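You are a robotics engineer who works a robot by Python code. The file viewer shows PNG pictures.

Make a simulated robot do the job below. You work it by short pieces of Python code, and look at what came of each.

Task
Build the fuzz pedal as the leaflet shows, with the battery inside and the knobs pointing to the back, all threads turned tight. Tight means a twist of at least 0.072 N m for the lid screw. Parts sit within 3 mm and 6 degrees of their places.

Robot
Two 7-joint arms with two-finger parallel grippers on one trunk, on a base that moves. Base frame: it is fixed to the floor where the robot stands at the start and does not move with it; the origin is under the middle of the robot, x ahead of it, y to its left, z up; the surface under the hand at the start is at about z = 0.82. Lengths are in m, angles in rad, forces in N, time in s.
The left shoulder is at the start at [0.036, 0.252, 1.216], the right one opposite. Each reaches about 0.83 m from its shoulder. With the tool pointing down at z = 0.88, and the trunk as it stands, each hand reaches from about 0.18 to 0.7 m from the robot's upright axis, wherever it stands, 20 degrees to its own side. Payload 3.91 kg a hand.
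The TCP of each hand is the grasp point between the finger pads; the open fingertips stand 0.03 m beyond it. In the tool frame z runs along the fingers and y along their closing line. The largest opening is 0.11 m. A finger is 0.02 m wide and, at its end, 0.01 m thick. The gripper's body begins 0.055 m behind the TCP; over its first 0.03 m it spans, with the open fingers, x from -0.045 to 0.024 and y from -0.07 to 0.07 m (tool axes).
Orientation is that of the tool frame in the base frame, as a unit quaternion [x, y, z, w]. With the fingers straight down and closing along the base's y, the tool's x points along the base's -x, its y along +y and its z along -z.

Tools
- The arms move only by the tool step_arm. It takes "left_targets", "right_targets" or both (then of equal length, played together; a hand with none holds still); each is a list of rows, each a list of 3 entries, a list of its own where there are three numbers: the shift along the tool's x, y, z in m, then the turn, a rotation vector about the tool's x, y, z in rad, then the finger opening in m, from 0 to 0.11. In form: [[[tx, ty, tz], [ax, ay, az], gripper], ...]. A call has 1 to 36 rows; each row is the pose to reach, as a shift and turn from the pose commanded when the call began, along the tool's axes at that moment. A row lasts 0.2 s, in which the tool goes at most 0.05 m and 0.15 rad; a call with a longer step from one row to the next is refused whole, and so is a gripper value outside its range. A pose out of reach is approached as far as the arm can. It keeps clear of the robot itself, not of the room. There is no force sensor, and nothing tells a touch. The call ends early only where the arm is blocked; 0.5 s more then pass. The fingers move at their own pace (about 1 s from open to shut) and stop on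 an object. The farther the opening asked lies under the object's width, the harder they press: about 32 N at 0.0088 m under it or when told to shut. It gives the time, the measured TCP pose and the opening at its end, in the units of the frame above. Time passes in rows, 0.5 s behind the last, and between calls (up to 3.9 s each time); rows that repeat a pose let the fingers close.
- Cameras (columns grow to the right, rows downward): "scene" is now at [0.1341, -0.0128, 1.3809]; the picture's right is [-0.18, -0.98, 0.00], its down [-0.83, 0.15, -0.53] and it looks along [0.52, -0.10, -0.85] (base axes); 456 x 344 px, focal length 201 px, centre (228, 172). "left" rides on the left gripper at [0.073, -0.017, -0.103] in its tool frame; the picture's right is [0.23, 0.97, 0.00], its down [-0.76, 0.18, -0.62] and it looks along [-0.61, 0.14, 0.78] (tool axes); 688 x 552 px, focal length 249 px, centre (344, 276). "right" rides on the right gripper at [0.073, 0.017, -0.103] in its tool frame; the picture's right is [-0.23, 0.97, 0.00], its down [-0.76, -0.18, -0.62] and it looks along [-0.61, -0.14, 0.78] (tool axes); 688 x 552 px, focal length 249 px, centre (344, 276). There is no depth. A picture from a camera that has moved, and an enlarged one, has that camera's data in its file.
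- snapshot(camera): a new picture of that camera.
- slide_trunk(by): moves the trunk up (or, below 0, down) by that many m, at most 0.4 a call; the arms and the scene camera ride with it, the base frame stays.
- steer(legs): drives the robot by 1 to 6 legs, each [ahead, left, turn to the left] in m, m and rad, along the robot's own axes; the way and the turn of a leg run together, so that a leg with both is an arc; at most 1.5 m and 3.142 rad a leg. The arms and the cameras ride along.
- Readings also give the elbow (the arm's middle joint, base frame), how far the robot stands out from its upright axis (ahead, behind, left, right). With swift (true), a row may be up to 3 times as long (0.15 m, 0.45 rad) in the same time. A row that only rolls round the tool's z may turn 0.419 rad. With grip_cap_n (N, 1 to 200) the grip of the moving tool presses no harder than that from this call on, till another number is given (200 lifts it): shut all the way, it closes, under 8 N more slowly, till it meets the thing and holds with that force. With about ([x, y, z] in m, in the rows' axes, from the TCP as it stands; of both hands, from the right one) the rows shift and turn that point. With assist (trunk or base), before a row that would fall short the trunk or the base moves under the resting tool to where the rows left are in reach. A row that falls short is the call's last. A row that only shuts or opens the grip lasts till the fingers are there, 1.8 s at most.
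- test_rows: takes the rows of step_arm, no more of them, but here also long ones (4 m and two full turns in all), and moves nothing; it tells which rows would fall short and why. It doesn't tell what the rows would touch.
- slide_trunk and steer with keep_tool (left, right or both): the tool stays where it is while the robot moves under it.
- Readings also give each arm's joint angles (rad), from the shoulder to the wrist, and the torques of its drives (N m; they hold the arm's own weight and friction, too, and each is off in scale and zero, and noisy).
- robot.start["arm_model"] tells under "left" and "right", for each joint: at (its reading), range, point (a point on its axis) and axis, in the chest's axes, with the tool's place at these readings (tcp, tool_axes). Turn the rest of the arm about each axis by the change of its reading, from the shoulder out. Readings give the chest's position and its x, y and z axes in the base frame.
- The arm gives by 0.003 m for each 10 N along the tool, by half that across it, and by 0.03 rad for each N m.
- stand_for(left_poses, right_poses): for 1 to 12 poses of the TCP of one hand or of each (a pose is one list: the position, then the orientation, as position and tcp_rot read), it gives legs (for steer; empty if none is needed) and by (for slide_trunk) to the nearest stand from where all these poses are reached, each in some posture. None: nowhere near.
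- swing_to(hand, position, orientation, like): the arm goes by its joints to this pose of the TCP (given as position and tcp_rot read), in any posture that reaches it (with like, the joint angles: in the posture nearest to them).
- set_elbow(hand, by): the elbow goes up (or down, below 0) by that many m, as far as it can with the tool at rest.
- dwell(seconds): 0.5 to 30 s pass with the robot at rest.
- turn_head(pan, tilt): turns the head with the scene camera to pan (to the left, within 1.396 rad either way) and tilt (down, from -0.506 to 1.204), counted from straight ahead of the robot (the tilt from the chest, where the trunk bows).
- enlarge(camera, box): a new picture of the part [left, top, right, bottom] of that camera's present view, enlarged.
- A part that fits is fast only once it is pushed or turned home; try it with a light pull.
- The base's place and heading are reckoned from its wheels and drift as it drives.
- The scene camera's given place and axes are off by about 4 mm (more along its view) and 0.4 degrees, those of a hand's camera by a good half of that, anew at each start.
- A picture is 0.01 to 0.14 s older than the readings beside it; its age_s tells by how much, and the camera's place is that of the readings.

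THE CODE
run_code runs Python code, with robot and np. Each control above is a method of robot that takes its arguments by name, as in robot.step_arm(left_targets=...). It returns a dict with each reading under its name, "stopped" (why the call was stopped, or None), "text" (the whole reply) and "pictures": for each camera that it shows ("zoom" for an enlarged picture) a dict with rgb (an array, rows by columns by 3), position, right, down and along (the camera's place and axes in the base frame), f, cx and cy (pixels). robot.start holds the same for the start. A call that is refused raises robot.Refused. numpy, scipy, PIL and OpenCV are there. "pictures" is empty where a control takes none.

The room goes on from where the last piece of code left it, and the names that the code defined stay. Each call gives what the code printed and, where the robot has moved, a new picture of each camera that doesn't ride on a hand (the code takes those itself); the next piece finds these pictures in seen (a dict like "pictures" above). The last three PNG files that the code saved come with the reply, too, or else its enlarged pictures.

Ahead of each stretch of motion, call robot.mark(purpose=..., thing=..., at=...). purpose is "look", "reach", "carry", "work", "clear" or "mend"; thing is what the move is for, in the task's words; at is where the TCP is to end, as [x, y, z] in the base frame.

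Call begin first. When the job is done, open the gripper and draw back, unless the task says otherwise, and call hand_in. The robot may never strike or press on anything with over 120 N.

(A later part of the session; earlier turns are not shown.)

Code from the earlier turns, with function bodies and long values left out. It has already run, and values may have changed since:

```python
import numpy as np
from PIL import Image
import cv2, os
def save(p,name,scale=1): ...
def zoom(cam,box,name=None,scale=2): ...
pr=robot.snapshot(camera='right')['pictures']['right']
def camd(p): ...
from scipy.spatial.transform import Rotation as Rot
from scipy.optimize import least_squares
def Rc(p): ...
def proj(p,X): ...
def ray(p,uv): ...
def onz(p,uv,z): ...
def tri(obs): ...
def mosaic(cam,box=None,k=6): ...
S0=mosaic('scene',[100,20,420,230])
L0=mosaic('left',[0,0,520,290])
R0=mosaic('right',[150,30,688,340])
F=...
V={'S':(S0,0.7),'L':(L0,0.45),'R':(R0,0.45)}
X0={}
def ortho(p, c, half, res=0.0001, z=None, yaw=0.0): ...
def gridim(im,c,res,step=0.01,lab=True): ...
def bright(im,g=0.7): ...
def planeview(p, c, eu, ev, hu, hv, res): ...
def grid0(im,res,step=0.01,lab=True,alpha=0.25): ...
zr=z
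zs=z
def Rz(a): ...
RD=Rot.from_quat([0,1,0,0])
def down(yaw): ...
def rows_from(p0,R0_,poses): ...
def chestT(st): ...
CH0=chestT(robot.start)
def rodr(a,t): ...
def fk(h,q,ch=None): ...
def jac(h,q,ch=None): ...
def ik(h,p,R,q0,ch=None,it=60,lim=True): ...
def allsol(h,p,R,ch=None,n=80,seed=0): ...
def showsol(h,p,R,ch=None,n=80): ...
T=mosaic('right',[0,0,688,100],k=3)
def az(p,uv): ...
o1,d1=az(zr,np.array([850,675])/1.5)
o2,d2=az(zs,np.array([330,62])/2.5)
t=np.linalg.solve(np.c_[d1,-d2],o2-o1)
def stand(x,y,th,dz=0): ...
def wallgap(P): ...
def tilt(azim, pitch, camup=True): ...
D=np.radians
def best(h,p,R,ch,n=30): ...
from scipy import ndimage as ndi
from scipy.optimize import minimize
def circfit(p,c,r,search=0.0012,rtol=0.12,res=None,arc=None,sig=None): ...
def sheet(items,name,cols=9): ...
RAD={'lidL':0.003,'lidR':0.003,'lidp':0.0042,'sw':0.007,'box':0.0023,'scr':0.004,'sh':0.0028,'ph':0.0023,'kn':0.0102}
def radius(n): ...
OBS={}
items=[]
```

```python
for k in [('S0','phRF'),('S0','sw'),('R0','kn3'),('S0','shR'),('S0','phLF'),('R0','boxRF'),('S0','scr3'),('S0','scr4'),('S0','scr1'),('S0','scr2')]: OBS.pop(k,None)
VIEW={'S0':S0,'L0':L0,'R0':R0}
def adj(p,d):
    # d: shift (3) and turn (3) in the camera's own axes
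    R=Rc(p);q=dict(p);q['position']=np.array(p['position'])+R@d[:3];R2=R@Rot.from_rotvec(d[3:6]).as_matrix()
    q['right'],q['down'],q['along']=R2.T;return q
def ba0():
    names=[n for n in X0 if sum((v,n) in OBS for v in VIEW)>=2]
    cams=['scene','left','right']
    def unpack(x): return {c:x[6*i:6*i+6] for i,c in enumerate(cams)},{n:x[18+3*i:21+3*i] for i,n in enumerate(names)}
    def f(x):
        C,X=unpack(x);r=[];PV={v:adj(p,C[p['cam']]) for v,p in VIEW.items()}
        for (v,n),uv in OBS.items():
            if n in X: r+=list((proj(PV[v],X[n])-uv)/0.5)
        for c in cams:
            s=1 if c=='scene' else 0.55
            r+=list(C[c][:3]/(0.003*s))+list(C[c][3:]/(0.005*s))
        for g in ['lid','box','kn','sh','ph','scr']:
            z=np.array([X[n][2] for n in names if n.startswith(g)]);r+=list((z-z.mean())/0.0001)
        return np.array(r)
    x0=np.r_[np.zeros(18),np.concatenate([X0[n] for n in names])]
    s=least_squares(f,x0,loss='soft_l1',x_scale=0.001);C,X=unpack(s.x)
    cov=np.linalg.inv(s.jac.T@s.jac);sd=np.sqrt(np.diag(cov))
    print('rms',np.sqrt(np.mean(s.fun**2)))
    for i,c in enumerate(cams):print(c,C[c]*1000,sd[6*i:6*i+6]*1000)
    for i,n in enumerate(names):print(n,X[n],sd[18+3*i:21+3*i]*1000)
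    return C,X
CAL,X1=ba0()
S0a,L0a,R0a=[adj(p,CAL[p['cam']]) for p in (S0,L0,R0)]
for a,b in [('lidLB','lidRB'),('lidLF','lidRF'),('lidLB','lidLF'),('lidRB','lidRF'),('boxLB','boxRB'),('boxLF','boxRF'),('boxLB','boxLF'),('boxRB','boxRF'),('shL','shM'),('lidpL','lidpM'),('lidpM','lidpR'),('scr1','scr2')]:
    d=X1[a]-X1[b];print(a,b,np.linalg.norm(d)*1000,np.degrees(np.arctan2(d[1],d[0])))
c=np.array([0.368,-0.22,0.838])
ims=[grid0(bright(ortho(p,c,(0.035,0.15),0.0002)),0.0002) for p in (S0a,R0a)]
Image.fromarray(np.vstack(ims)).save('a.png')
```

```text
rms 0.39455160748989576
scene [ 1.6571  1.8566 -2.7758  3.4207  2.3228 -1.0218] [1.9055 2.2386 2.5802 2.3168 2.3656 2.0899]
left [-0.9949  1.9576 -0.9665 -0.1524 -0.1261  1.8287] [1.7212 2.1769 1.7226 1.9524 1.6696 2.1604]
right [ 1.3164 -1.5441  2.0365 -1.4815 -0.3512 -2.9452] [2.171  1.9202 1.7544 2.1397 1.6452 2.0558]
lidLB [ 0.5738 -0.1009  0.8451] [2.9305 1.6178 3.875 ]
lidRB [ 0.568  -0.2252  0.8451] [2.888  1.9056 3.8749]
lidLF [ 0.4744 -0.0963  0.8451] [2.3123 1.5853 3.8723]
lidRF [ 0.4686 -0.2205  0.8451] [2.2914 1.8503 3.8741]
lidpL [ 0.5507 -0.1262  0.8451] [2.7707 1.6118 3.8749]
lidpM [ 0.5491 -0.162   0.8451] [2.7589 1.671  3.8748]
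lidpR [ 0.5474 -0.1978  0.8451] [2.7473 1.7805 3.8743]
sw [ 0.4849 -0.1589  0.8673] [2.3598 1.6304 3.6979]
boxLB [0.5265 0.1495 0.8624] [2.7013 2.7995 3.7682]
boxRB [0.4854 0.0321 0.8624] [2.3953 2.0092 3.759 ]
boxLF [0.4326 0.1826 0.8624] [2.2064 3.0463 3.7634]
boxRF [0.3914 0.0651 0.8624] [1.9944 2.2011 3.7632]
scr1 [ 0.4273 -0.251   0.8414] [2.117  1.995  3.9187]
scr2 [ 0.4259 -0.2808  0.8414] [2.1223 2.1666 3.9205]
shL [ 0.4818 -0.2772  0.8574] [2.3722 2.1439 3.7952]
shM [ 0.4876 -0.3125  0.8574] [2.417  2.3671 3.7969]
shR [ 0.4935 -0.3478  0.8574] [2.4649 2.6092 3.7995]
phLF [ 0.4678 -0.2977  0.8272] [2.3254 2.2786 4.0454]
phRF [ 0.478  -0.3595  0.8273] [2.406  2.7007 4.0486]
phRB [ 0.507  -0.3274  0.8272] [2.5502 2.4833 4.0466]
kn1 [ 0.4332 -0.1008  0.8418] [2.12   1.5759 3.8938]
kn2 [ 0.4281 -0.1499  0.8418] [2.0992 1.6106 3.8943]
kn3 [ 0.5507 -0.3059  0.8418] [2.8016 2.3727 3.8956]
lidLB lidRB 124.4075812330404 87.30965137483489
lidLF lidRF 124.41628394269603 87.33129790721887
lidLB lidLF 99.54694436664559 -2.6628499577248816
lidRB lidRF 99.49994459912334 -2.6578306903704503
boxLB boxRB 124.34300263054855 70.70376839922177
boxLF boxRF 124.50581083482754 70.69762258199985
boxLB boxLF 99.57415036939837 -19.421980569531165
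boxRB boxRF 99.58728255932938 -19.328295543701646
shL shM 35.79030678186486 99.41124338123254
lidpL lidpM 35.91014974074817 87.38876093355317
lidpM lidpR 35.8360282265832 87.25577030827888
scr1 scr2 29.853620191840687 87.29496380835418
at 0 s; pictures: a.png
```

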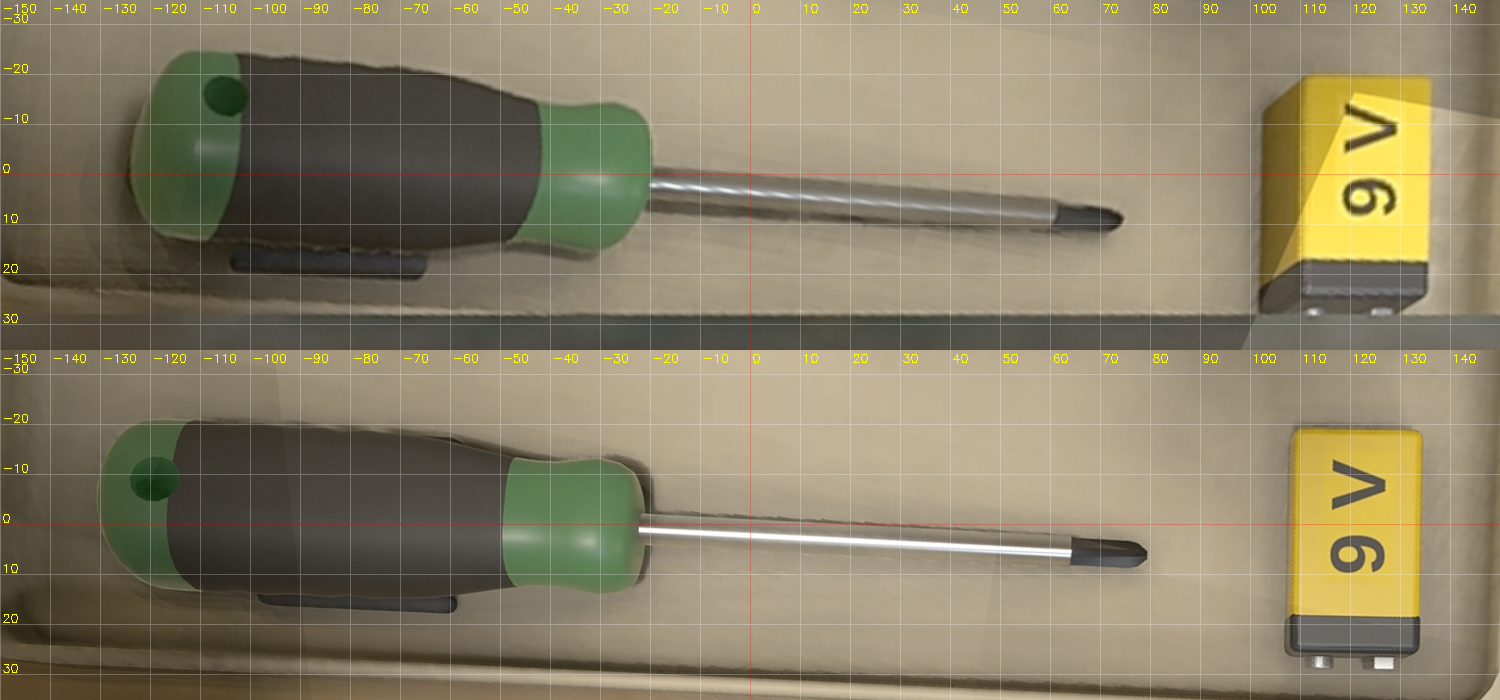

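```python
DIST=[('lidLB','lidRB',.125),('lidLF','lidRF',.125),('lidLB','lidLF',.1),('lidRB','lidRF',.1),('boxLB','boxRB',.125),('boxLF','boxRF',.125),('boxLB','boxLF',.1),('boxRB','boxRF',.1)]
def ba0():
    names=[n for n in X0 if sum((v,n) in OBS for v in VIEW)>=2]
    cams=['scene','left','right']
    def unpack(x): return {c:x[6*i:6*i+6] for i,c in enumerate(cams)},{n:x[18+3*i:21+3*i] for i,n in enumerate(names)}
    def f(x):
        C,X=unpack(x);r=[];PV={v:adj(p,C[p['cam']]) for v,p in VIEW.items()}
        for (v,n),uv in OBS.items():
            if n in X: r+=list((proj(PV[v],X[n])-uv)/0.5)
        for c in cams:
            s=1 if c=='scene' else 0.55
            r+=list(C[c][:3]/(0.003*s))+list(C[c][3:]/(0.005*s))
        for g in ['lid','box','kn','sh','ph','scr']:
            z=np.array([X[n][2] for n in names if n.startswith(g)]);r+=list((z-z.mean())/0.0001)
        for a,b,d in DIST: r.append((np.linalg.norm(X[a]-X[b])-d)/0.0002)
        return np.array(r)
    x0=np.r_[np.zeros(18),np.concatenate([X1[n] for n in names])]
    s=least_squares(f,x0,x_scale=0.001);C,X=unpack(s.x)
    cov=np.linalg.inv(s.jac.T@s.jac);sd=np.sqrt(np.diag(cov))
    print('rms',np.sqrt(np.mean(s.fun**2)))
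    for i,c in enumerate(cams):print(c,C[c]*1000,sd[6*i:6*i+6]*1000)
    for i,n in enumerate(names):print(n,X[n],sd[18+3*i:21+3*i]*1000)
    return C,X
def opt(p,c,shape,res,px):  # point of an ortho picture -> pixel of p
    n,m=shape;return proj(p,np.array([c[0]-(px[1]-n/2)*res,c[1]-(px[0]-m/2)*res,c[2]]))
c=np.array([0.368,-0.22,0.838]);sh=(350,1500)
pts={'tip':((1123,219),(1146,204)),'junc':((652,184),(639,177)),'blk':((1056,214),(1071,200)),'bat_term1':((1287,313),(1320,312)),'bat_band_r':((1430,263),(1420,266)),'bat_end_r':((1431,78),(1421,82)),'bat_band_l':((1301,260),(1292,265))}
uvs={n:(opt(S0a,c,sh,0.0002,a),opt(R0a,c,sh,0.0002,b)) for n,(a,b) in pts.items()}
CAL,X1=ba0()
S0a,L0a,R0a=[adj(p,CAL[p['cam']]) for p in (S0,L0,R0)]
for n,(a,b) in uvs.items():
    X,res=tri([(S0a,a),(R0a,b)]);print(n,X,res*1000);X1['sd_'+n]=X
```

```text
rms 0.3905596956108261
scene [ 1.3026  2.4238 -3.8494  3.3155  2.6144 -0.9158] [1.4647 1.5431 1.167  2.0298 1.9107 1.6591]
left [-0.5493  2.1949 -0.8305 -0.399  -0.2134  1.9038] [1.1404 1.1814 1.1305 1.7519 1.4206 1.5539]
right [ 0.4122 -1.7014  1.9833 -1.6928 -0.5416 -2.8918] [1.1435 1.2111 1.1341 1.765  1.49   1.5363]
lidLB [ 0.5748 -0.1009  0.8433] [1.2516 1.244  1.1794]
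lidRB [ 0.5689 -0.2258  0.8433] [1.2639 1.2528 1.1782]
lidLF [ 0.4749 -0.0963  0.8433] [1.2327 1.1989 1.1743]
lidRF [ 0.469  -0.2211  0.8433] [1.2462 1.2088 1.1746]
lidpL [ 0.5515 -0.1263  0.8433] [1.2508 1.2309 1.1795]
lidpM [ 0.5499 -0.1624  0.8433] [1.2523 1.2361 1.1795]
lidpR [ 0.5482 -0.1983  0.8433] [1.255  1.2394 1.1796]
sw [ 0.4855 -0.1592  0.8656] [1.2214 1.1971 1.1764]
boxLB [0.5273 0.1506 0.8606] [1.3177 1.2346 1.1922]
boxRB [0.4859 0.0327 0.8606] [1.2512 1.1963 1.184 ]
boxLF [0.4329 0.1838 0.8606] [1.3272 1.2095 1.1895]
boxRF [0.3916 0.0658 0.8606] [1.262  1.1821 1.1897]
scr1 [ 0.4276 -0.2517  0.8395] [1.257  1.205  1.1866]
scr2 [ 0.4262 -0.2817  0.8396] [1.2685 1.216  1.1883]
shL [ 0.4822 -0.278   0.8556] [1.2612 1.2182 1.1877]
shM [ 0.4881 -0.3135  0.8556] [1.2787 1.235  1.1896]
shR [ 0.494  -0.349   0.8556] [1.2995 1.2564 1.1921]
phLF [ 0.4682 -0.2986  0.8253] [1.2888 1.2335 1.2099]
phRF [ 0.4785 -0.3607  0.8253] [1.3237 1.2699 1.2135]
phRB [ 0.5077 -0.3285  0.8253] [1.3124 1.2624 1.2121]
kn1 [ 0.4335 -0.1009  0.8399] [1.2331 1.1866 1.1655]
kn2 [ 0.4283 -0.1502  0.8399] [1.2342 1.1887 1.166 ]
kn3 [ 0.5515 -0.3069  0.8399] [1.3117 1.316  1.1706]
tip [ 0.3631 -0.3003  0.8268] [0.1017 0.1017]
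junc [ 0.3662 -0.1995  0.8388] [1.1739 1.1739]
blk [ 0.3633 -0.2851  0.8295] [0.4472 0.4472]
bat_term1 [ 0.3425 -0.335   0.8264] [1.7802 1.7802]
bat_band_r [ 0.3491 -0.3548  0.8396] [0.2903 0.2903]
bat_end_r [ 0.3858 -0.3549  0.8399] [0.1676 0.1676]
bat_band_l [ 0.3495 -0.3292  0.8396] [0.0505 0.0505]
at 0 s; pictures: none, as the robot has not moved
```

```python
for psi in (88,-92):
    for z in (0.857,0.93):
        print(psi,z);showsol('left',[0.366,-0.186,z],down(D(psi)),n=120)
p0=np.array(robot.start['left_position'])
for psi in (88,-92):
    print(robot.test_rows(left_targets=rows_from(p0,RD,[([0.42,-0.08,1.08],down(D(psi/3)),0.06),([0.366,-0.186,0.92],down(D(psi)),0.04),([0.366,-0.186,0.857],down(D(psi)),0.04)]))['text'])
```

```text
88 0.857
    [ 1.04 -0.4  -1.13  1.13  0.52 -1.78  2.76] [0.247 0.096 1.007] 0.0
    [ 1.04 -0.4  -1.13  1.13  0.52 -1.78  2.76] [0.247 0.096 1.007] 0.0
    [ 1.04 -0.4  -1.13  1.13  0.52 -1.78  2.76] [0.247 0.096 1.007] 0.0
    [ 1.04 -0.4  -1.13  1.13  0.52 -1.78  2.76] [0.247 0.096 1.007] 0.0
    [ 1.04 -0.4  -1.13  1.13  0.52 -1.78  2.76] [0.247 0.096 1.007] 0.0
    [ 1.15 -0.36 -1.26  1.13  0.71 -1.72  2.85] [0.27  0.106 1.025] 0.04
    [ 1.31 -0.33 -1.46  1.13  0.97 -1.6   2.96] [0.297 0.115 1.056] 0.04
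    [ 1.49 -0.33 -1.69  1.13 -1.9   1.43 -0.1 ] [0.319 0.114 1.1  ] 0.07
    [ 1.63 -0.36 -1.87  1.13 -1.69  1.29 -0.06] [0.328 0.107 1.136] 0.04
    [ 1.74 -0.4  -2.01  1.13 -1.51  1.17 -0.06] [0.329 0.096 1.166] 0.0
88 0.93
    [ 1.17 -0.4  -1.12  1.24  0.67 -1.92  2.85] [0.273 0.096 1.037] 0.0
    [ 1.17 -0.4  -1.12  1.24  0.67 -1.92  2.85] [0.273 0.096 1.037] 0.0
    [ 1.17 -0.4  -1.12  1.24  0.67 -1.92  2.85] [0.273 0.096 1.037] 0.0
    [ 1.17 -0.4  -1.12  1.24  0.67 -1.92  2.85] [0.273 0.096 1.037] 0.0
    [ 1.18 -0.4  -1.12  1.24 -2.47  1.92 -0.29] [0.273 0.096 1.037] 0.0
    [ 1.18 -0.4  -1.13  1.24  0.68 -1.91  2.86] [0.275 0.097 1.038] 0.0
    [ 1.26 -0.37 -1.21  1.24  0.81 -1.86  2.92] [0.29  0.106 1.053] 0.03
    [ 1.4  -0.33 -1.36  1.24 -2.12  1.74 -0.13] [0.312 0.116 1.083] 0.07
    [ 1.52 -0.31 -1.5   1.24 -1.95  1.63 -0.07] [0.327 0.12  1.112] 0.09
    [ 1.68 -0.32 -1.67  1.24 -1.73  1.47 -0.03] [0.338 0.119 1.154] 0.09
    [ 1.8  -0.33 -1.8   1.24 -1.57  1.35 -0.02] [0.341 0.114 1.187] 0.07
    [ 1.99 -0.4  -2.02  1.24 -1.28  1.14 -0.05] [0.332 0.096 1.24 ] 0.0
    [ 1.99 -0.4  -2.02  1.24 -1.28  1.14 -0.05] [0.332 0.096 1.24 ] 0.0
-92 0.857
    [ 1.04 -0.4  -1.13  1.13  0.52 -1.78 -0.38] [0.247 0.096 1.007] 0.0
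    [ 1.04 -0.4  -1.13  1.13  0.52 -1.78 -0.38] [0.247 0.096 1.007] 0.0
    [ 1.04 -0.4  -1.13  1.13  0.52 -1.78 -0.38] [0.247 0.096 1.007] 0.0
    [ 1.04 -0.4  -1.13  1.13  0.52 -1.78 -0.38] [0.247 0.096 1.007] 0.0
    [ 1.04 -0.4  -1.13  1.13 -2.62  1.78  2.76] [0.247 0.096 1.007] 0.0
    [ 1.09 -0.38 -1.19  1.13 -2.53  1.76  2.8 ] [0.258 0.101 1.015] 0.02
    [ 1.16 -0.36 -1.28  1.13 -2.41  1.71  2.86] [0.272 0.107 1.026] 0.04
    [ 1.22 -0.34 -1.35  1.13 -2.31  1.67  2.91] [0.283 0.111 1.038] 0.06
    [ 1.34 -0.33 -1.5   1.13  1.02 -1.57 -0.16] [0.302 0.116 1.064] 0.07
    [ 1.38 -0.33 -1.55  1.13 -2.06  1.53  3.  ] [0.307 0.116 1.073] 0.0
    [ 1.74 -0.4  -2.02  1.13  1.64 -1.16 -0.06] [0.329 0.096 1.166] 0.0
    [ 1.74 -0.4  -2.02  1.13  1.64 -1.16 -0.06] [0.329 0.096 1.167] 0.0
-92 0.93
    [ 1.17 -0.4  -1.12  1.24  0.67 -1.92 -0.29] [0.273 0.096 1.037] 0.0
    [ 1.17 -0.4  -1.12  1.24  0.67 -1.92 -0.29] [0.273 0.096 1.037] 0.0
    [ 1.17 -0.4  -1.12  1.24  0.67 -1.92 -0.29] [0.273 0.096 1.037] 0.0
    [ 1.18 -0.4  -1.12  1.24 -2.47  1.92  2.85] [0.273 0.096 1.037] 0.0
    [ 1.19 -0.39 -1.14  1.24 -2.44  1.91  2.87] [0.277 0.098 1.04 ] 0.01
    [ 1.24 -0.38 -1.18  1.24  0.77 -1.88 -0.24] [0.285 0.103 1.048] 0.03
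    [ 1.35 -0.34 -1.32  1.24 -2.18  1.78  2.99] [0.306 0.113 1.073] 0.01
    [ 1.47 -0.32 -1.44  1.24  1.13 -1.68 -0.09] [0.321 0.119 1.1  ] 0.08
    [ 1.63 -0.31 -1.62  1.24  1.34 -1.52 -0.04] [0.335 0.12  1.141] 0.09
    [ 1.99 -0.4  -2.02  1.24  1.86 -1.15 -0.05] [0.333 0.097 1.239] 0.0
    [ 2.   -0.4  -2.03  1.24  1.87 -1.14 -0.05] [0.332 0.096 1.24 ] 0.0
left hand would fall short: row 2, 3 (row 2: the arm would meet the robot's body; short by 0.005 m and 0.017 rad; no clear posture reaches the last pose from here; it does with the base -0.071 m ahead and -0.071 to the left; it does with the tool turned by [-0.192, -0.175, 0.0] rad about the base axes; with assist the robot looks for a place from which the rows are in reach)
left hand would fall short: row 3 (row 3: the arm would meet the robot's body; short by 0.041 m and 0.0 rad; the last pose is in reach with the trunk moved by -0.05 m; with assist the robot looks for a place from which the rows are in reach)
at 0 s; pictures: scene
```

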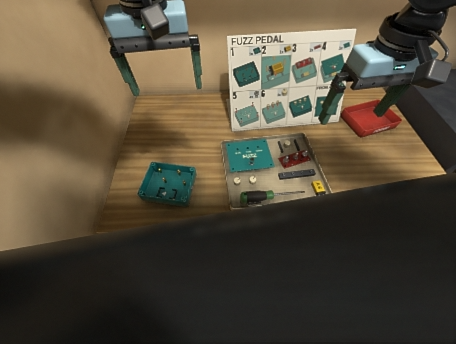

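```python
def rel(st,p,R):
    Ri=Rz(-st[2]);return list(map(float,np.r_[Ri.apply(np.array(p)-[st[0],st[1],0]),(Ri*R).as_quat()]))
RP={'LBdrive':([0.5273,0.1506,1.05],down(0.9)),'LFdrive':([0.433,0.184,1.05],down(0.9)),'RFdrive':([0.391,0.066,1.05],down(0.9)),'LFput':([0.433,0.184,0.9],down(0.9)),'LBput':([0.5273,0.1506,0.9],down(0.9)),
'scr4':([0.424,-0.342,0.865],down(0)),'scr1':([0.428,-0.252,0.865],down(0)),'kn1':([0.433,-0.099,0.86],down(0)),'kn3':([0.551,-0.305,0.86],down(0)),'sd':([0.369,-0.135,0.865],down(D(88))),'sd-':([0.369,-0.135,0.865],down(D(-92))),'bat':([0.365,-0.342,0.86],down(0)),'hold':([0.431,0.117,0.86],down(D(-109)))}
LP={'steady':([0.407,0.124,0.893],tilt(D(-19),D(30),False)),'hand':([0.35,0.0,1.0],tilt(D(-30),0,False)),'park':([0.27,0.19,0.96],tilt(D(-15),D(45),False))}
for st in [(0,-0.03,D(22)),(-0.02,-0.05,D(28)),(0.0,-0.07,D(30))]:
    print(st)
    for n,(p,R) in RP.items():
        r=robot.stand_for(right_poses=[rel(st,p,R)]);print('  R',n,r.get('legs'),r.get('by'),end=';')
    print()
    for n,(p,R) in LP.items():
        r=robot.stand_for(left_poses=[rel(st,p,R)]);print('  L',n,r.get('legs'),r.get('by'),best('left',p,R,stand(*st)))
```

```text
(0, -0.03, np.float64(0.3839724354387525))
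  R LBdrive [[0.0, 0.0, 0.262]] 0.0;  R LFdrive [[0.0, 0.0, 0.262]] 0.0;  R RFdrive [] 0.0;  R LFput [[0.0, 0.0, 0.262]] 0.0;  R LBput [[0.0, 0.0, 0.262]] 0.0;  R scr4 [] 0.0;  R scr1 [] 0.0;  R kn1 [] 0.0;  R kn3 [] 0.0;  R sd [] 0.0;  R sd- [] 0.0;  R bat [] 0.0;  R hold [] 0.0;
  L steady [] 0.0 (array([ 0.29,  0.02, -0.52,  2.04,  0.21, -0.99, -0.2 ]), array([-0.036,  0.218,  0.883]), np.float64(0.42), 0.155)
  L hand [] 0.0 (array([-0.01, -0.15, -0.65,  2.18,  0.53, -0.61, -0.76]), array([-0.104,  0.126,  0.897]), np.float64(0.25), 0.256)
  L park [[-0.075, 0.0, 0.0]] 0.0 None
(-0.02, -0.05, np.float64(0.4886921905584123))
  R LBdrive [[0.0, 0.0, 0.262]] 0.0;  R LFdrive [[0.0, 0.0, 0.262]] 0.0;  R RFdrive [] 0.0;  R LFput [[0.0, 0.0, 0.262]] 0.0;  R LBput [[0.0, 0.0, 0.262]] 0.0;  R scr4 [] 0.0;  R scr1 [] 0.0;  R kn1 [] 0.0;  R kn3 [] 0.0;  R sd [] 0.0;  R sd- [] 0.0;  R bat [] 0.0;  R hold [] 0.0;
  L steady [] 0.0 (array([ 0.26, -0.34, -0.29,  1.89,  0.28, -1.09, -0.69]), array([-0.033,  0.094,  0.904]), np.float64(0.07), 0.279)
  L hand [] 0.0 (array([ 0.15, -0.12, -0.68,  2.09,  0.6 , -0.63, -0.71]), array([-0.101,  0.124,  0.888]), np.float64(0.28), 0.256)
  L park [] 0.0 (array([ 0.27, -0.02, -0.33,  2.44,  0.27, -1.69, -0.3 ]), array([-0.08 ,  0.182,  0.883]), np.float64(0.07), 0.197)
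(0.0, -0.07, np.float64(0.5235987755982988))
  R LBdrive [[0.0, 0.0, 0.262]] 0.0;  R LFdrive [[0.0, 0.0, 0.262]] 0.0;  R RFdrive [] 0.0;  R LFput [[0.0, 0.0, 0.262]] 0.0;  R LBput [[0.0, 0.0, 0.262]] 0.0;  R scr4 [] 0.0;  R scr1 [] 0.0;  R kn1 [] 0.0;  R kn3 [] 0.0;  R sd [] 0.0;  R sd- [] 0.0;  R bat [] 0.0;  R hold [] 0.0;
  L steady [] 0.0 (array([ 0.44,  0.1 , -0.61,  1.93,  0.37, -0.96, -0.2 ]), array([-0.039,  0.217,  0.89 ]), np.float64(0.5), 0.157)
  L hand [] 0.0 (array([ 0.15, -0.05, -0.68,  2.14, -2.49,  0.64,  2.45]), array([-0.099,  0.122,  0.885]), np.float64(0.35), 0.258)
  L park [] 0.0 (array([ 0.27,  0.05, -0.3 ,  2.47,  0.37, -1.69, -0.29]), array([-0.08 ,  0.182,  0.882]), np.float64(0.05), 0.197)
at 0 s; pictures: scene
```

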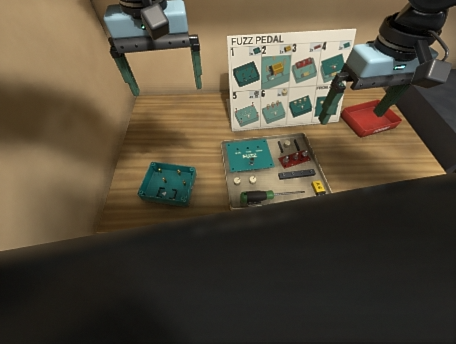

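```python
def mirror(v):
    M=np.diag([1,-1,1.]);R=M@Rot.from_quat(v[3:]).as_matrix()@M
    return list(map(float,np.r_[M@np.array(v[:3]),Rot.from_matrix(R).as_quat()]))
p0=np.array(robot.start['left_position'])
for st in [(0,-0.03,D(22)),(-0.02,-0.05,D(28)),(0.0,-0.05,D(28)),(0.0,-0.07,D(30)),(0,-0.05,D(35))]:
    print(st)
    for n in ['LBdrive','LFdrive','LFput','LBput']:
        p,R=RP[n];v=mirror(rel(st,p,R))
        r=robot.stand_for(left_poses=[v]);t=robot.test_rows(left_targets=rows_from(p0,RD,[(v[:3],Rot.from_quat(v[3:]),0.05)]))
        print('  ',n,np.round(v[:3],3),r.get('legs'),r.get('by'),t['text'][:200])
```

```text
(0, -0.03, np.float64(0.3839724354387525))
   LBdrive [0.557 0.03  1.05 ] [[0.0, 0.0, -0.262]] 0.0 every row is in reach
   LFdrive [ 0.482 -0.036  1.05 ] [[0.0, -0.075, 0.0]] 0.0 every row is in reach
   LFput [ 0.482 -0.036  0.9  ] [] -0.1 every row is in reach
   LBput [0.557 0.03  0.9  ] [[0.0, 0.0, -0.262]] 0.0 every row is in reach
(-0.02, -0.05, np.float64(0.4886921905584123))
   LBdrive [0.577 0.08  1.05 ] [[0.0, 0.0, -0.262]] 0.0 every row is in reach
   LFdrive [0.51  0.006 1.05 ] [[0.0, -0.075, 0.0]] 0.0 every row is in reach
   LFput [0.51  0.006 0.9  ] [] -0.1 every row is in reach
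   LBput [0.577 0.08  0.9  ] [[0.0, 0.0, -0.262]] 0.0 every row is in reach
(0.0, -0.05, np.float64(0.4886921905584123))
   LBdrive [0.56 0.07 1.05] [[0.0, 0.0, -0.262]] 0.0 every row is in reach
   LFdrive [ 0.492 -0.003  1.05 ] [] -0.1 every row is in reach
   LFput [ 0.492 -0.003  0.9  ] [] -0.1 every row is in reach
   LBput [0.56 0.07 0.9 ] [] -0.2 every row is in reach
(0.0, -0.07, np.float64(0.5235987755982988))
   LBdrive [0.567 0.073 1.05 ] [[0.0, 0.0, -0.262]] 0.0 every row is in reach
   LFdrive [ 0.502 -0.003  1.05 ] [[0.0, -0.075, 0.0]] 0.0 every row is in reach
   LFput [ 0.502 -0.003  0.9  ] [] -0.1 every row is in reach
   LBput [0.567 0.073 0.9  ] [[0.0, 0.0, -0.262]] 0.0 every row is in reach
(0, -0.05, np.float64(0.6108652381980153))
   LBdrive [0.547 0.138 1.05 ] [] -0.1 every row is in reach
   LFdrive [0.489 0.057 1.05 ] [] 0.0 every row is in reach
   LFput [0.489 0.057 0.9  ] [] 0.0 every row is in reach
   LBput [0.547 0.138 0.9  ] [] -0.1 every row is in reach
at 0 s; pictures: scene
```

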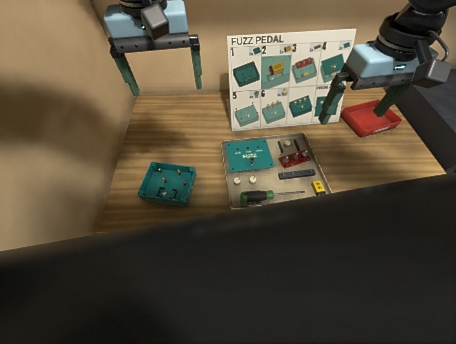

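```python
ST=(-0.01,-0.05,D(30))
def swingcheck(h,qa,qb,ch,n=41,verbose=False):
    S=np.linspace(0,1,n);Q=np.array(qa)+(np.array(qb)-np.array(qa))*S[:,None]
    out=[fk(h,q,ch) for q in Q];T=np.array([o[0] for o in out]);E=np.array([o[2][3] for o in out]);Wr=np.array([o[2][5] for o in out])
    a,b=T[0],T[-1];u=(b-a)/np.linalg.norm(b-a);t=np.clip((T-a)@u,0,np.linalg.norm(b-a))
    dev=np.linalg.norm(T-a-t[:,None]*u,axis=1).max();sink=min(a[2],b[2])-T[:,2].min()
    if verbose:
        for i in range(0,n,max(1,n//10)):print(Q[i].round(2),'tcp',T[i].round(3),'wr',Wr[i].round(3),'elb',E[i].round(3),'gap',round(wallgap(E[i]),3),'z',out[i][1][:,2].round(2))
    return dict(dev=round(dev,3),sink=round(sink,3),gap=round(wallgap(E).min(),3),L=round(np.linalg.norm(np.diff(T,axis=0),axis=1).sum(),3),ymin=round(T[:,1].min(),3))
qL=np.array(robot.start['left_joint angles']);qR=np.array(robot.start['right_joint angles'])
for tcp,azm,pit in [([0.29,0.17,0.94],-15,40),([0.29,0.17,0.96],-15,35),([0.30,0.14,0.95],-10,40),([0.30,0.14,0.97],-10,50)]:
    v=rel(ST,tcp,tilt(D(azm),D(pit),False));print(tcp,azm,pit,np.round(v[:3],3),robot.stand_for(left_poses=[v])['text'].replace('\n',' '))
    s=[x for x in allsol('left',v[:3],Rot.from_quat(v[3:]),None,100) if x[0][5]<0 and x[1][2]<1.0]
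    s.sort(key=lambda x:x[1][1])
    for q,e,mg in s[::max(1,len(s)//6)]:
        print('  ',q.round(2),e.round(3),round(mg,2),round(wallgap(fk('left',q,stand(*ST))[2][3]),3),swingcheck('left',qL,q,CH0))
```

```text
[0.29, 0.17, 0.94] -15 40 [0.37  0.041 0.94 ] legs: [] by: 0.0
   [ 0.07 -0.4  -0.23  2.37  0.14 -1.56 -0.74] [-0.002  0.115  0.913] 0.0 0.328 {'dev': np.float64(0.314), 'sink': np.float64(0.0), 'gap': np.float64(0.065), 'L': np.float64(0.862), 'ymin': np.float64(-0.212)}
   [ 0.07 -0.4  -0.23  2.37  0.14 -1.56 -0.74] [-0.002  0.115  0.913] 0.0 0.328 {'dev': np.float64(0.314), 'sink': np.float64(0.0), 'gap': np.float64(0.065), 'L': np.float64(0.862), 'ymin': np.float64(-0.212)}
   [ 0.16 -0.13 -0.35  2.37  0.22 -1.5  -0.44] [0.019 0.199 0.886] 0.14 0.248 {'dev': np.float64(0.254), 'sink': np.float64(0.0), 'gap': np.float64(0.065), 'L': np.float64(0.692), 'ymin': np.float64(-0.175)}
   [ 0.27  0.12 -0.49  2.37  0.28 -1.43 -0.16] [0.054 0.277 0.883] 0.14 0.165 {'dev': np.float64(0.196), 'sink': np.float64(0.0), 'gap': np.float64(0.062), 'L': np.float64(0.553), 'ymin': np.float64(-0.135)}
   [ 0.38  0.3  -0.62  2.37  0.32 -1.36  0.06] [0.089 0.333 0.896] 0.14 0.099 {'dev': np.float64(0.151), 'sink': np.float64(0.0), 'gap': np.float64(0.026), 'L': np.float64(0.462), 'ymin': np.float64(-0.1)}
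   [ 0.47  0.41 -0.72  2.37  0.33 -1.31  0.2 ] [0.114 0.365 0.911] 0.14 0.058 {'dev': np.float64(0.122), 'sink': np.float64(0.0), 'gap': np.float64(-0.009), 'L': np.float64(0.415), 'ymin': np.float64(-0.077)}
   [ 0.77  0.63 -1.04  2.37  0.33 -1.19  0.56] [0.181 0.425 0.969] 0.14 -0.03 {'dev': np.float64(0.061), 'sink': np.float64(0.011), 'gap': np.float64(-0.076), 'L': np.float64(0.337), 'ymin': np.float64(-0.019)}
[0.29, 0.17, 0.96] -15 35 [0.37  0.041 0.96 ] legs: [] by: 0.0
   [ 0.06 -0.4  -0.22  2.41  0.21 -1.53 -0.75] [-0.005  0.115  0.914] 0.0 0.33 {'dev': np.float64(0.318), 'sink': np.float64(0.0), 'gap': np.float64(0.065), 'L': np.float64(0.874), 'ymin': np.float64(-0.21)}
   [ 0.06 -0.4  -0.22  2.41  0.21 -1.53 -0.75] [-0.005  0.115  0.914] 0.0 0.33 {'dev': np.float64(0.318), 'sink': np.float64(0.0), 'gap': np.float64(0.065), 'L': np.float64(0.874), 'ymin': np.float64(-0.21)}
   [ 0.06 -0.4  -0.22  2.41  0.21 -1.53 -0.75] [-0.005  0.115  0.914] 0.0 0.329 {'dev': np.float64(0.318), 'sink': np.float64(0.0), 'gap': np.float64(0.065), 'L': np.float64(0.874), 'ymin': np.float64(-0.21)}
   [ 0.16 -0.09 -0.36  2.41  0.28 -1.44 -0.41] [0.019 0.209 0.885] 0.1 0.24 {'dev': np.float64(0.251), 'sink': np.float64(0.0), 'gap': np.float64(0.065), 'L': np.float64(0.69), 'ymin': np.float64(-0.172)}
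   [ 0.29  0.19 -0.51  2.41  0.32 -1.34 -0.09] [0.061 0.3   0.886] 0.1 0.143 {'dev': np.float64(0.185), 'sink': np.float64(0.0), 'gap': np.float64(0.054), 'L': np.float64(0.534), 'ymin': np.float64(-0.127)}
   [ 0.44  0.4  -0.68  2.41  0.32 -1.26  0.18] [0.105 0.364 0.909] 0.1 0.065 {'dev': np.float64(0.132), 'sink': np.float64(0.0), 'gap': np.float64(-0.006), 'L': np.float64(0.432), 'ymin': np.float64(-0.086)}
   [ 0.67  0.6  -0.93  2.41  0.3  -1.17  0.49] [0.159 0.419 0.954] 0.1 -0.012 {'dev': np.float64(0.08), 'sink': np.float64(0.016), 'gap': np.float64(-0.067), 'L': np.float64(0.354), 'ymin': np.float64(-0.038)}
[0.3, 0.14, 0.95] -10 40 [0.363 0.01  0.95 ] legs: [] by: 0.0
   [ 0.03 -0.4  -0.4   2.37 -0.04 -1.47 -0.58] [-0.015  0.11   0.917] 0.0 0.34 {'dev': np.float64(0.297), 'sink': np.float64(0.0), 'gap': np.float64(0.065), 'L': np.float64(0.863), 'ymin': np.float64(-0.227)}
   [ 0.03 -0.4  -0.4   2.37 -0.04 -1.47 -0.58] [-0.015  0.11   0.917] 0.0 0.339 {'dev': np.float64(0.297), 'sink': np.float64(0.0), 'gap': np.float64(0.065), 'L': np.float64(0.863), 'ymin': np.float64(-0.227)}
   [ 0.07 -0.32 -0.43  2.37 -0.02 -1.47 -0.49] [-0.006  0.135  0.906] 0.08 0.314 {'dev': np.float64(0.276), 'sink': np.float64(0.0), 'gap': np.float64(0.065), 'L': np.float64(0.805), 'ymin': np.float64(-0.215)}
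   [ 0.21 -0.07 -0.55  2.37  0.05 -1.47 -0.19] [0.033 0.212 0.884] 0.15 0.229 {'dev': np.float64(0.209), 'sink': np.float64(0.0), 'gap': np.float64(0.065), 'L': np.float64(0.64), 'ymin': np.float64(-0.173)}
   [ 0.38  0.17 -0.71  2.37  0.11 -1.44  0.13] [0.086 0.287 0.887] 0.15 0.137 {'dev': np.float64(0.144), 'sink': np.float64(0.0), 'gap': np.float64(0.057), 'L': np.float64(0.5), 'ymin': np.float64(-0.124)}
   [ 0.6   0.37 -0.91  2.37  0.16 -1.4   0.44] [0.149 0.349 0.916] 0.15 0.05 {'dev': np.float64(0.086), 'sink': np.float64(0.011), 'gap': np.float64(0.003), 'L': np.float64(0.396), 'ymin': np.float64(-0.073)}
   [ 0.83  0.5  -1.13  2.37  0.2  -1.35  0.7 ] [0.202 0.386 0.958] 0.15 -0.012 {'dev': np.float64(0.049), 'sink': np.float64(0.024), 'gap': np.float64(-0.04), 'L': np.float64(0.346), 'ymin': np.float64(-0.033)}
[0.3, 0.14, 0.97] -10 50 [0.363 0.01  0.97 ] legs: [] by: 0.0
   [ 0.21 -0.4  -0.46  2.36 -0.16 -1.77 -0.47] [0.038 0.109 0.913] 0.0 0.309 {'dev': np.float64(0.258), 'sink': np.float64(0.0), 'gap': np.float64(0.065), 'L': np.float64(0.768), 'ymin': np.float64(-0.208)}
   [ 0.21 -0.4  -0.46  2.36 -0.16 -1.77 -0.46] [0.038 0.109 0.913] 0.0 0.309 {'dev': np.float64(0.258), 'sink': np.float64(0.0), 'gap': np.float64(0.065), 'L': np.float64(0.767), 'ymin': np.float64(-0.208)}
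   [ 0.25 -0.33 -0.49  2.36 -0.11 -1.78 -0.37] [0.049 0.131 0.904] 0.07 0.284 {'dev': np.float64(0.238), 'sink': np.float64(0.0), 'gap': np.float64(0.065), 'L': np.float64(0.714), 'ymin': np.float64(-0.194)}
   [ 0.26 -0.31 -0.5   2.36 -0.1  -1.78 -0.35] [0.052 0.137 0.902] 0.09 0.278 {'dev': np.float64(0.233), 'sink': np.float64(0.0), 'gap': np.float64(0.065), 'L': np.float64(0.701), 'ymin': np.float64(-0.19)}
   [ 0.26 -0.3  -0.5   2.36 -0.1  -1.79 -0.34] [0.053 0.138 0.902] 0.1 0.276 {'dev': np.float64(0.231), 'sink': np.float64(0.0), 'gap': np.float64(0.065), 'L': np.float64(0.697), 'ymin': np.float64(-0.189)}
   [ 0.33 -0.2  -0.54  2.36 -0.03 -1.79 -0.21] [0.072 0.171 0.893] 0.16 0.238 {'dev': np.float64(0.202), 'sink': np.float64(0.0), 'gap': np.float64(0.065), 'L': np.float64(0.626), 'ymin': np.float64(-0.168)}
   [ 0.57  0.13 -0.75  2.36  0.21 -1.75  0.23] [0.149 0.275 0.902] 0.16 0.11 {'dev': np.float64(0.115), 'sink': np.float64(0.0), 'gap': np.float64(0.061), 'L': np.float64(0.435), 'ymin': np.float64(-0.098)}
   [ 0.81  0.33 -0.96  2.36  0.36 -1.66  0.55] [0.21  0.337 0.943] 0.16 0.023 {'dev': np.float64(0.061), 'sink': np.float64(0.011), 'gap': np.float64(0.008), 'L': np.float64(0.341), 'ymin': np.float64(-0.049)}
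   [ 0.84  0.35 -0.99  2.36  0.37 -1.65  0.58] [0.216 0.342 0.949] 0.16 0.015 {'dev': np.float64(0.057), 'sink': np.float64(0.013), 'gap': np.float64(0.002), 'L': np.float64(0.334), 'ymin': np.float64(-0.044)}
   [ 0.91  0.39 -1.05  2.36  0.41 -1.62  0.66] [0.232 0.355 0.965] 0.16 -0.004 {'dev': np.float64(0.046), 'sink': np.float64(0.015), 'gap': np.float64(-0.012), 'L': np.float64(0.319), 'ymin': np.float64(-0.033)}
at 0 s; pictures: scene
```

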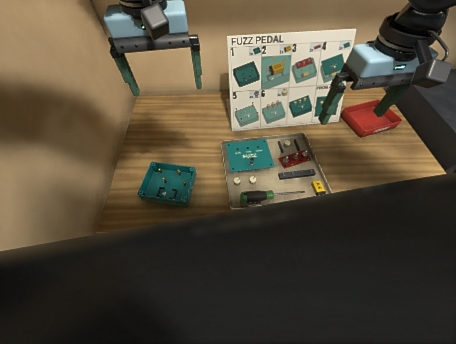

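```python
BOXL=np.array([[.05,.0625],[.05,-.0625],[-.05,.0625],[-.05,-.0625]]);CN=['LB','RB','LF','RF']
def fit2d(Ploc,Pw):
    a=Ploc-Ploc.mean(0);b=Pw[:,:2]-Pw[:,:2].mean(0);th=np.arctan2((a[:,0]*b[:,1]-a[:,1]*b[:,0]).sum(),(a*b).sum())
    R=np.array([[np.cos(th),-np.sin(th)],[np.sin(th),np.cos(th)]]);c=Pw[:,:2].mean(0)-R@Ploc.mean(0)
    return c,th,np.linalg.norm(Ploc@R.T+c-Pw[:,:2],axis=1)
bc,bth,e=fit2d(BOXL,np.array([X1['box'+n] for n in CN]));print(bc,np.degrees(bth),e*1000)
def W(x,y,z,c=None,th=None):
    c=bc if c is None else c;th=bth if th is None else th
    return np.array([c[0]+x*np.cos(th)-y*np.sin(th),c[1]+x*np.sin(th)+y*np.cos(th),z])
def B(X,c=None,th=None):
    c=bc if c is None else c;th=bth if th is None else th
    d=np.array(X[:2])-c[:2];return np.array([d[0]*np.cos(th)+d[1]*np.sin(th),-d[0]*np.sin(th)+d[1]*np.cos(th),X[2]])
ims=[grid0(bright(ortho(p,W(-0.03,0,0.830),(0.035,0.045),0.00012,yaw=bth),0.6),0.00012,0.005) for p in (L0a,S0a,R0a)]
ims.append(grid0(bright(ortho(L0a,W(-0.03,0,0.8606),(0.035,0.045),0.00012,yaw=bth),0.6),0.00012,0.005))
Image.fromarray(np.vstack([np.hstack(ims[:2]),np.hstack(ims[2:])])).save('a.png')
c=np.array([0.365,-0.345,0.8397])
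ims=[grid0(bright(ortho(p,c,(0.045,0.04),0.00012),0.8),0.00012,0.005) for p in (R0a,S0a)]
Image.fromarray(np.hstack(ims)).save('b.png')
ims=[]
for n in ['pegLF','pegRF','pegRB','sup']:
    ims.append(np.vstack([grid0(bright(ortho(p,[X0[n][0],X0[n][1],0.848],0.012,0.00008,yaw=bth),0.7),0.00008,0.002,alpha=0.15) for p in (L0a,S0a,R0a)]))
Image.fromarray(np.hstack(ims)).save('c.png')
for n in ['pegLF','pegRF','pegRB','sup']:print(n,B(X0[n]))
```

```text
[0.4594 0.1082] -19.33303084652985 [0.0697 0.0351 0.0667 0.0238]
pegLF [0.0099 0.0154 0.857 ]
pegRF [ 0.0095 -0.0463  0.8555]
pegRB [ 0.0432 -0.0201  0.8566]
sup [0.0434 0.0431 0.85  ]
at 0 s; pictures: a.png, b.png, c.png
```

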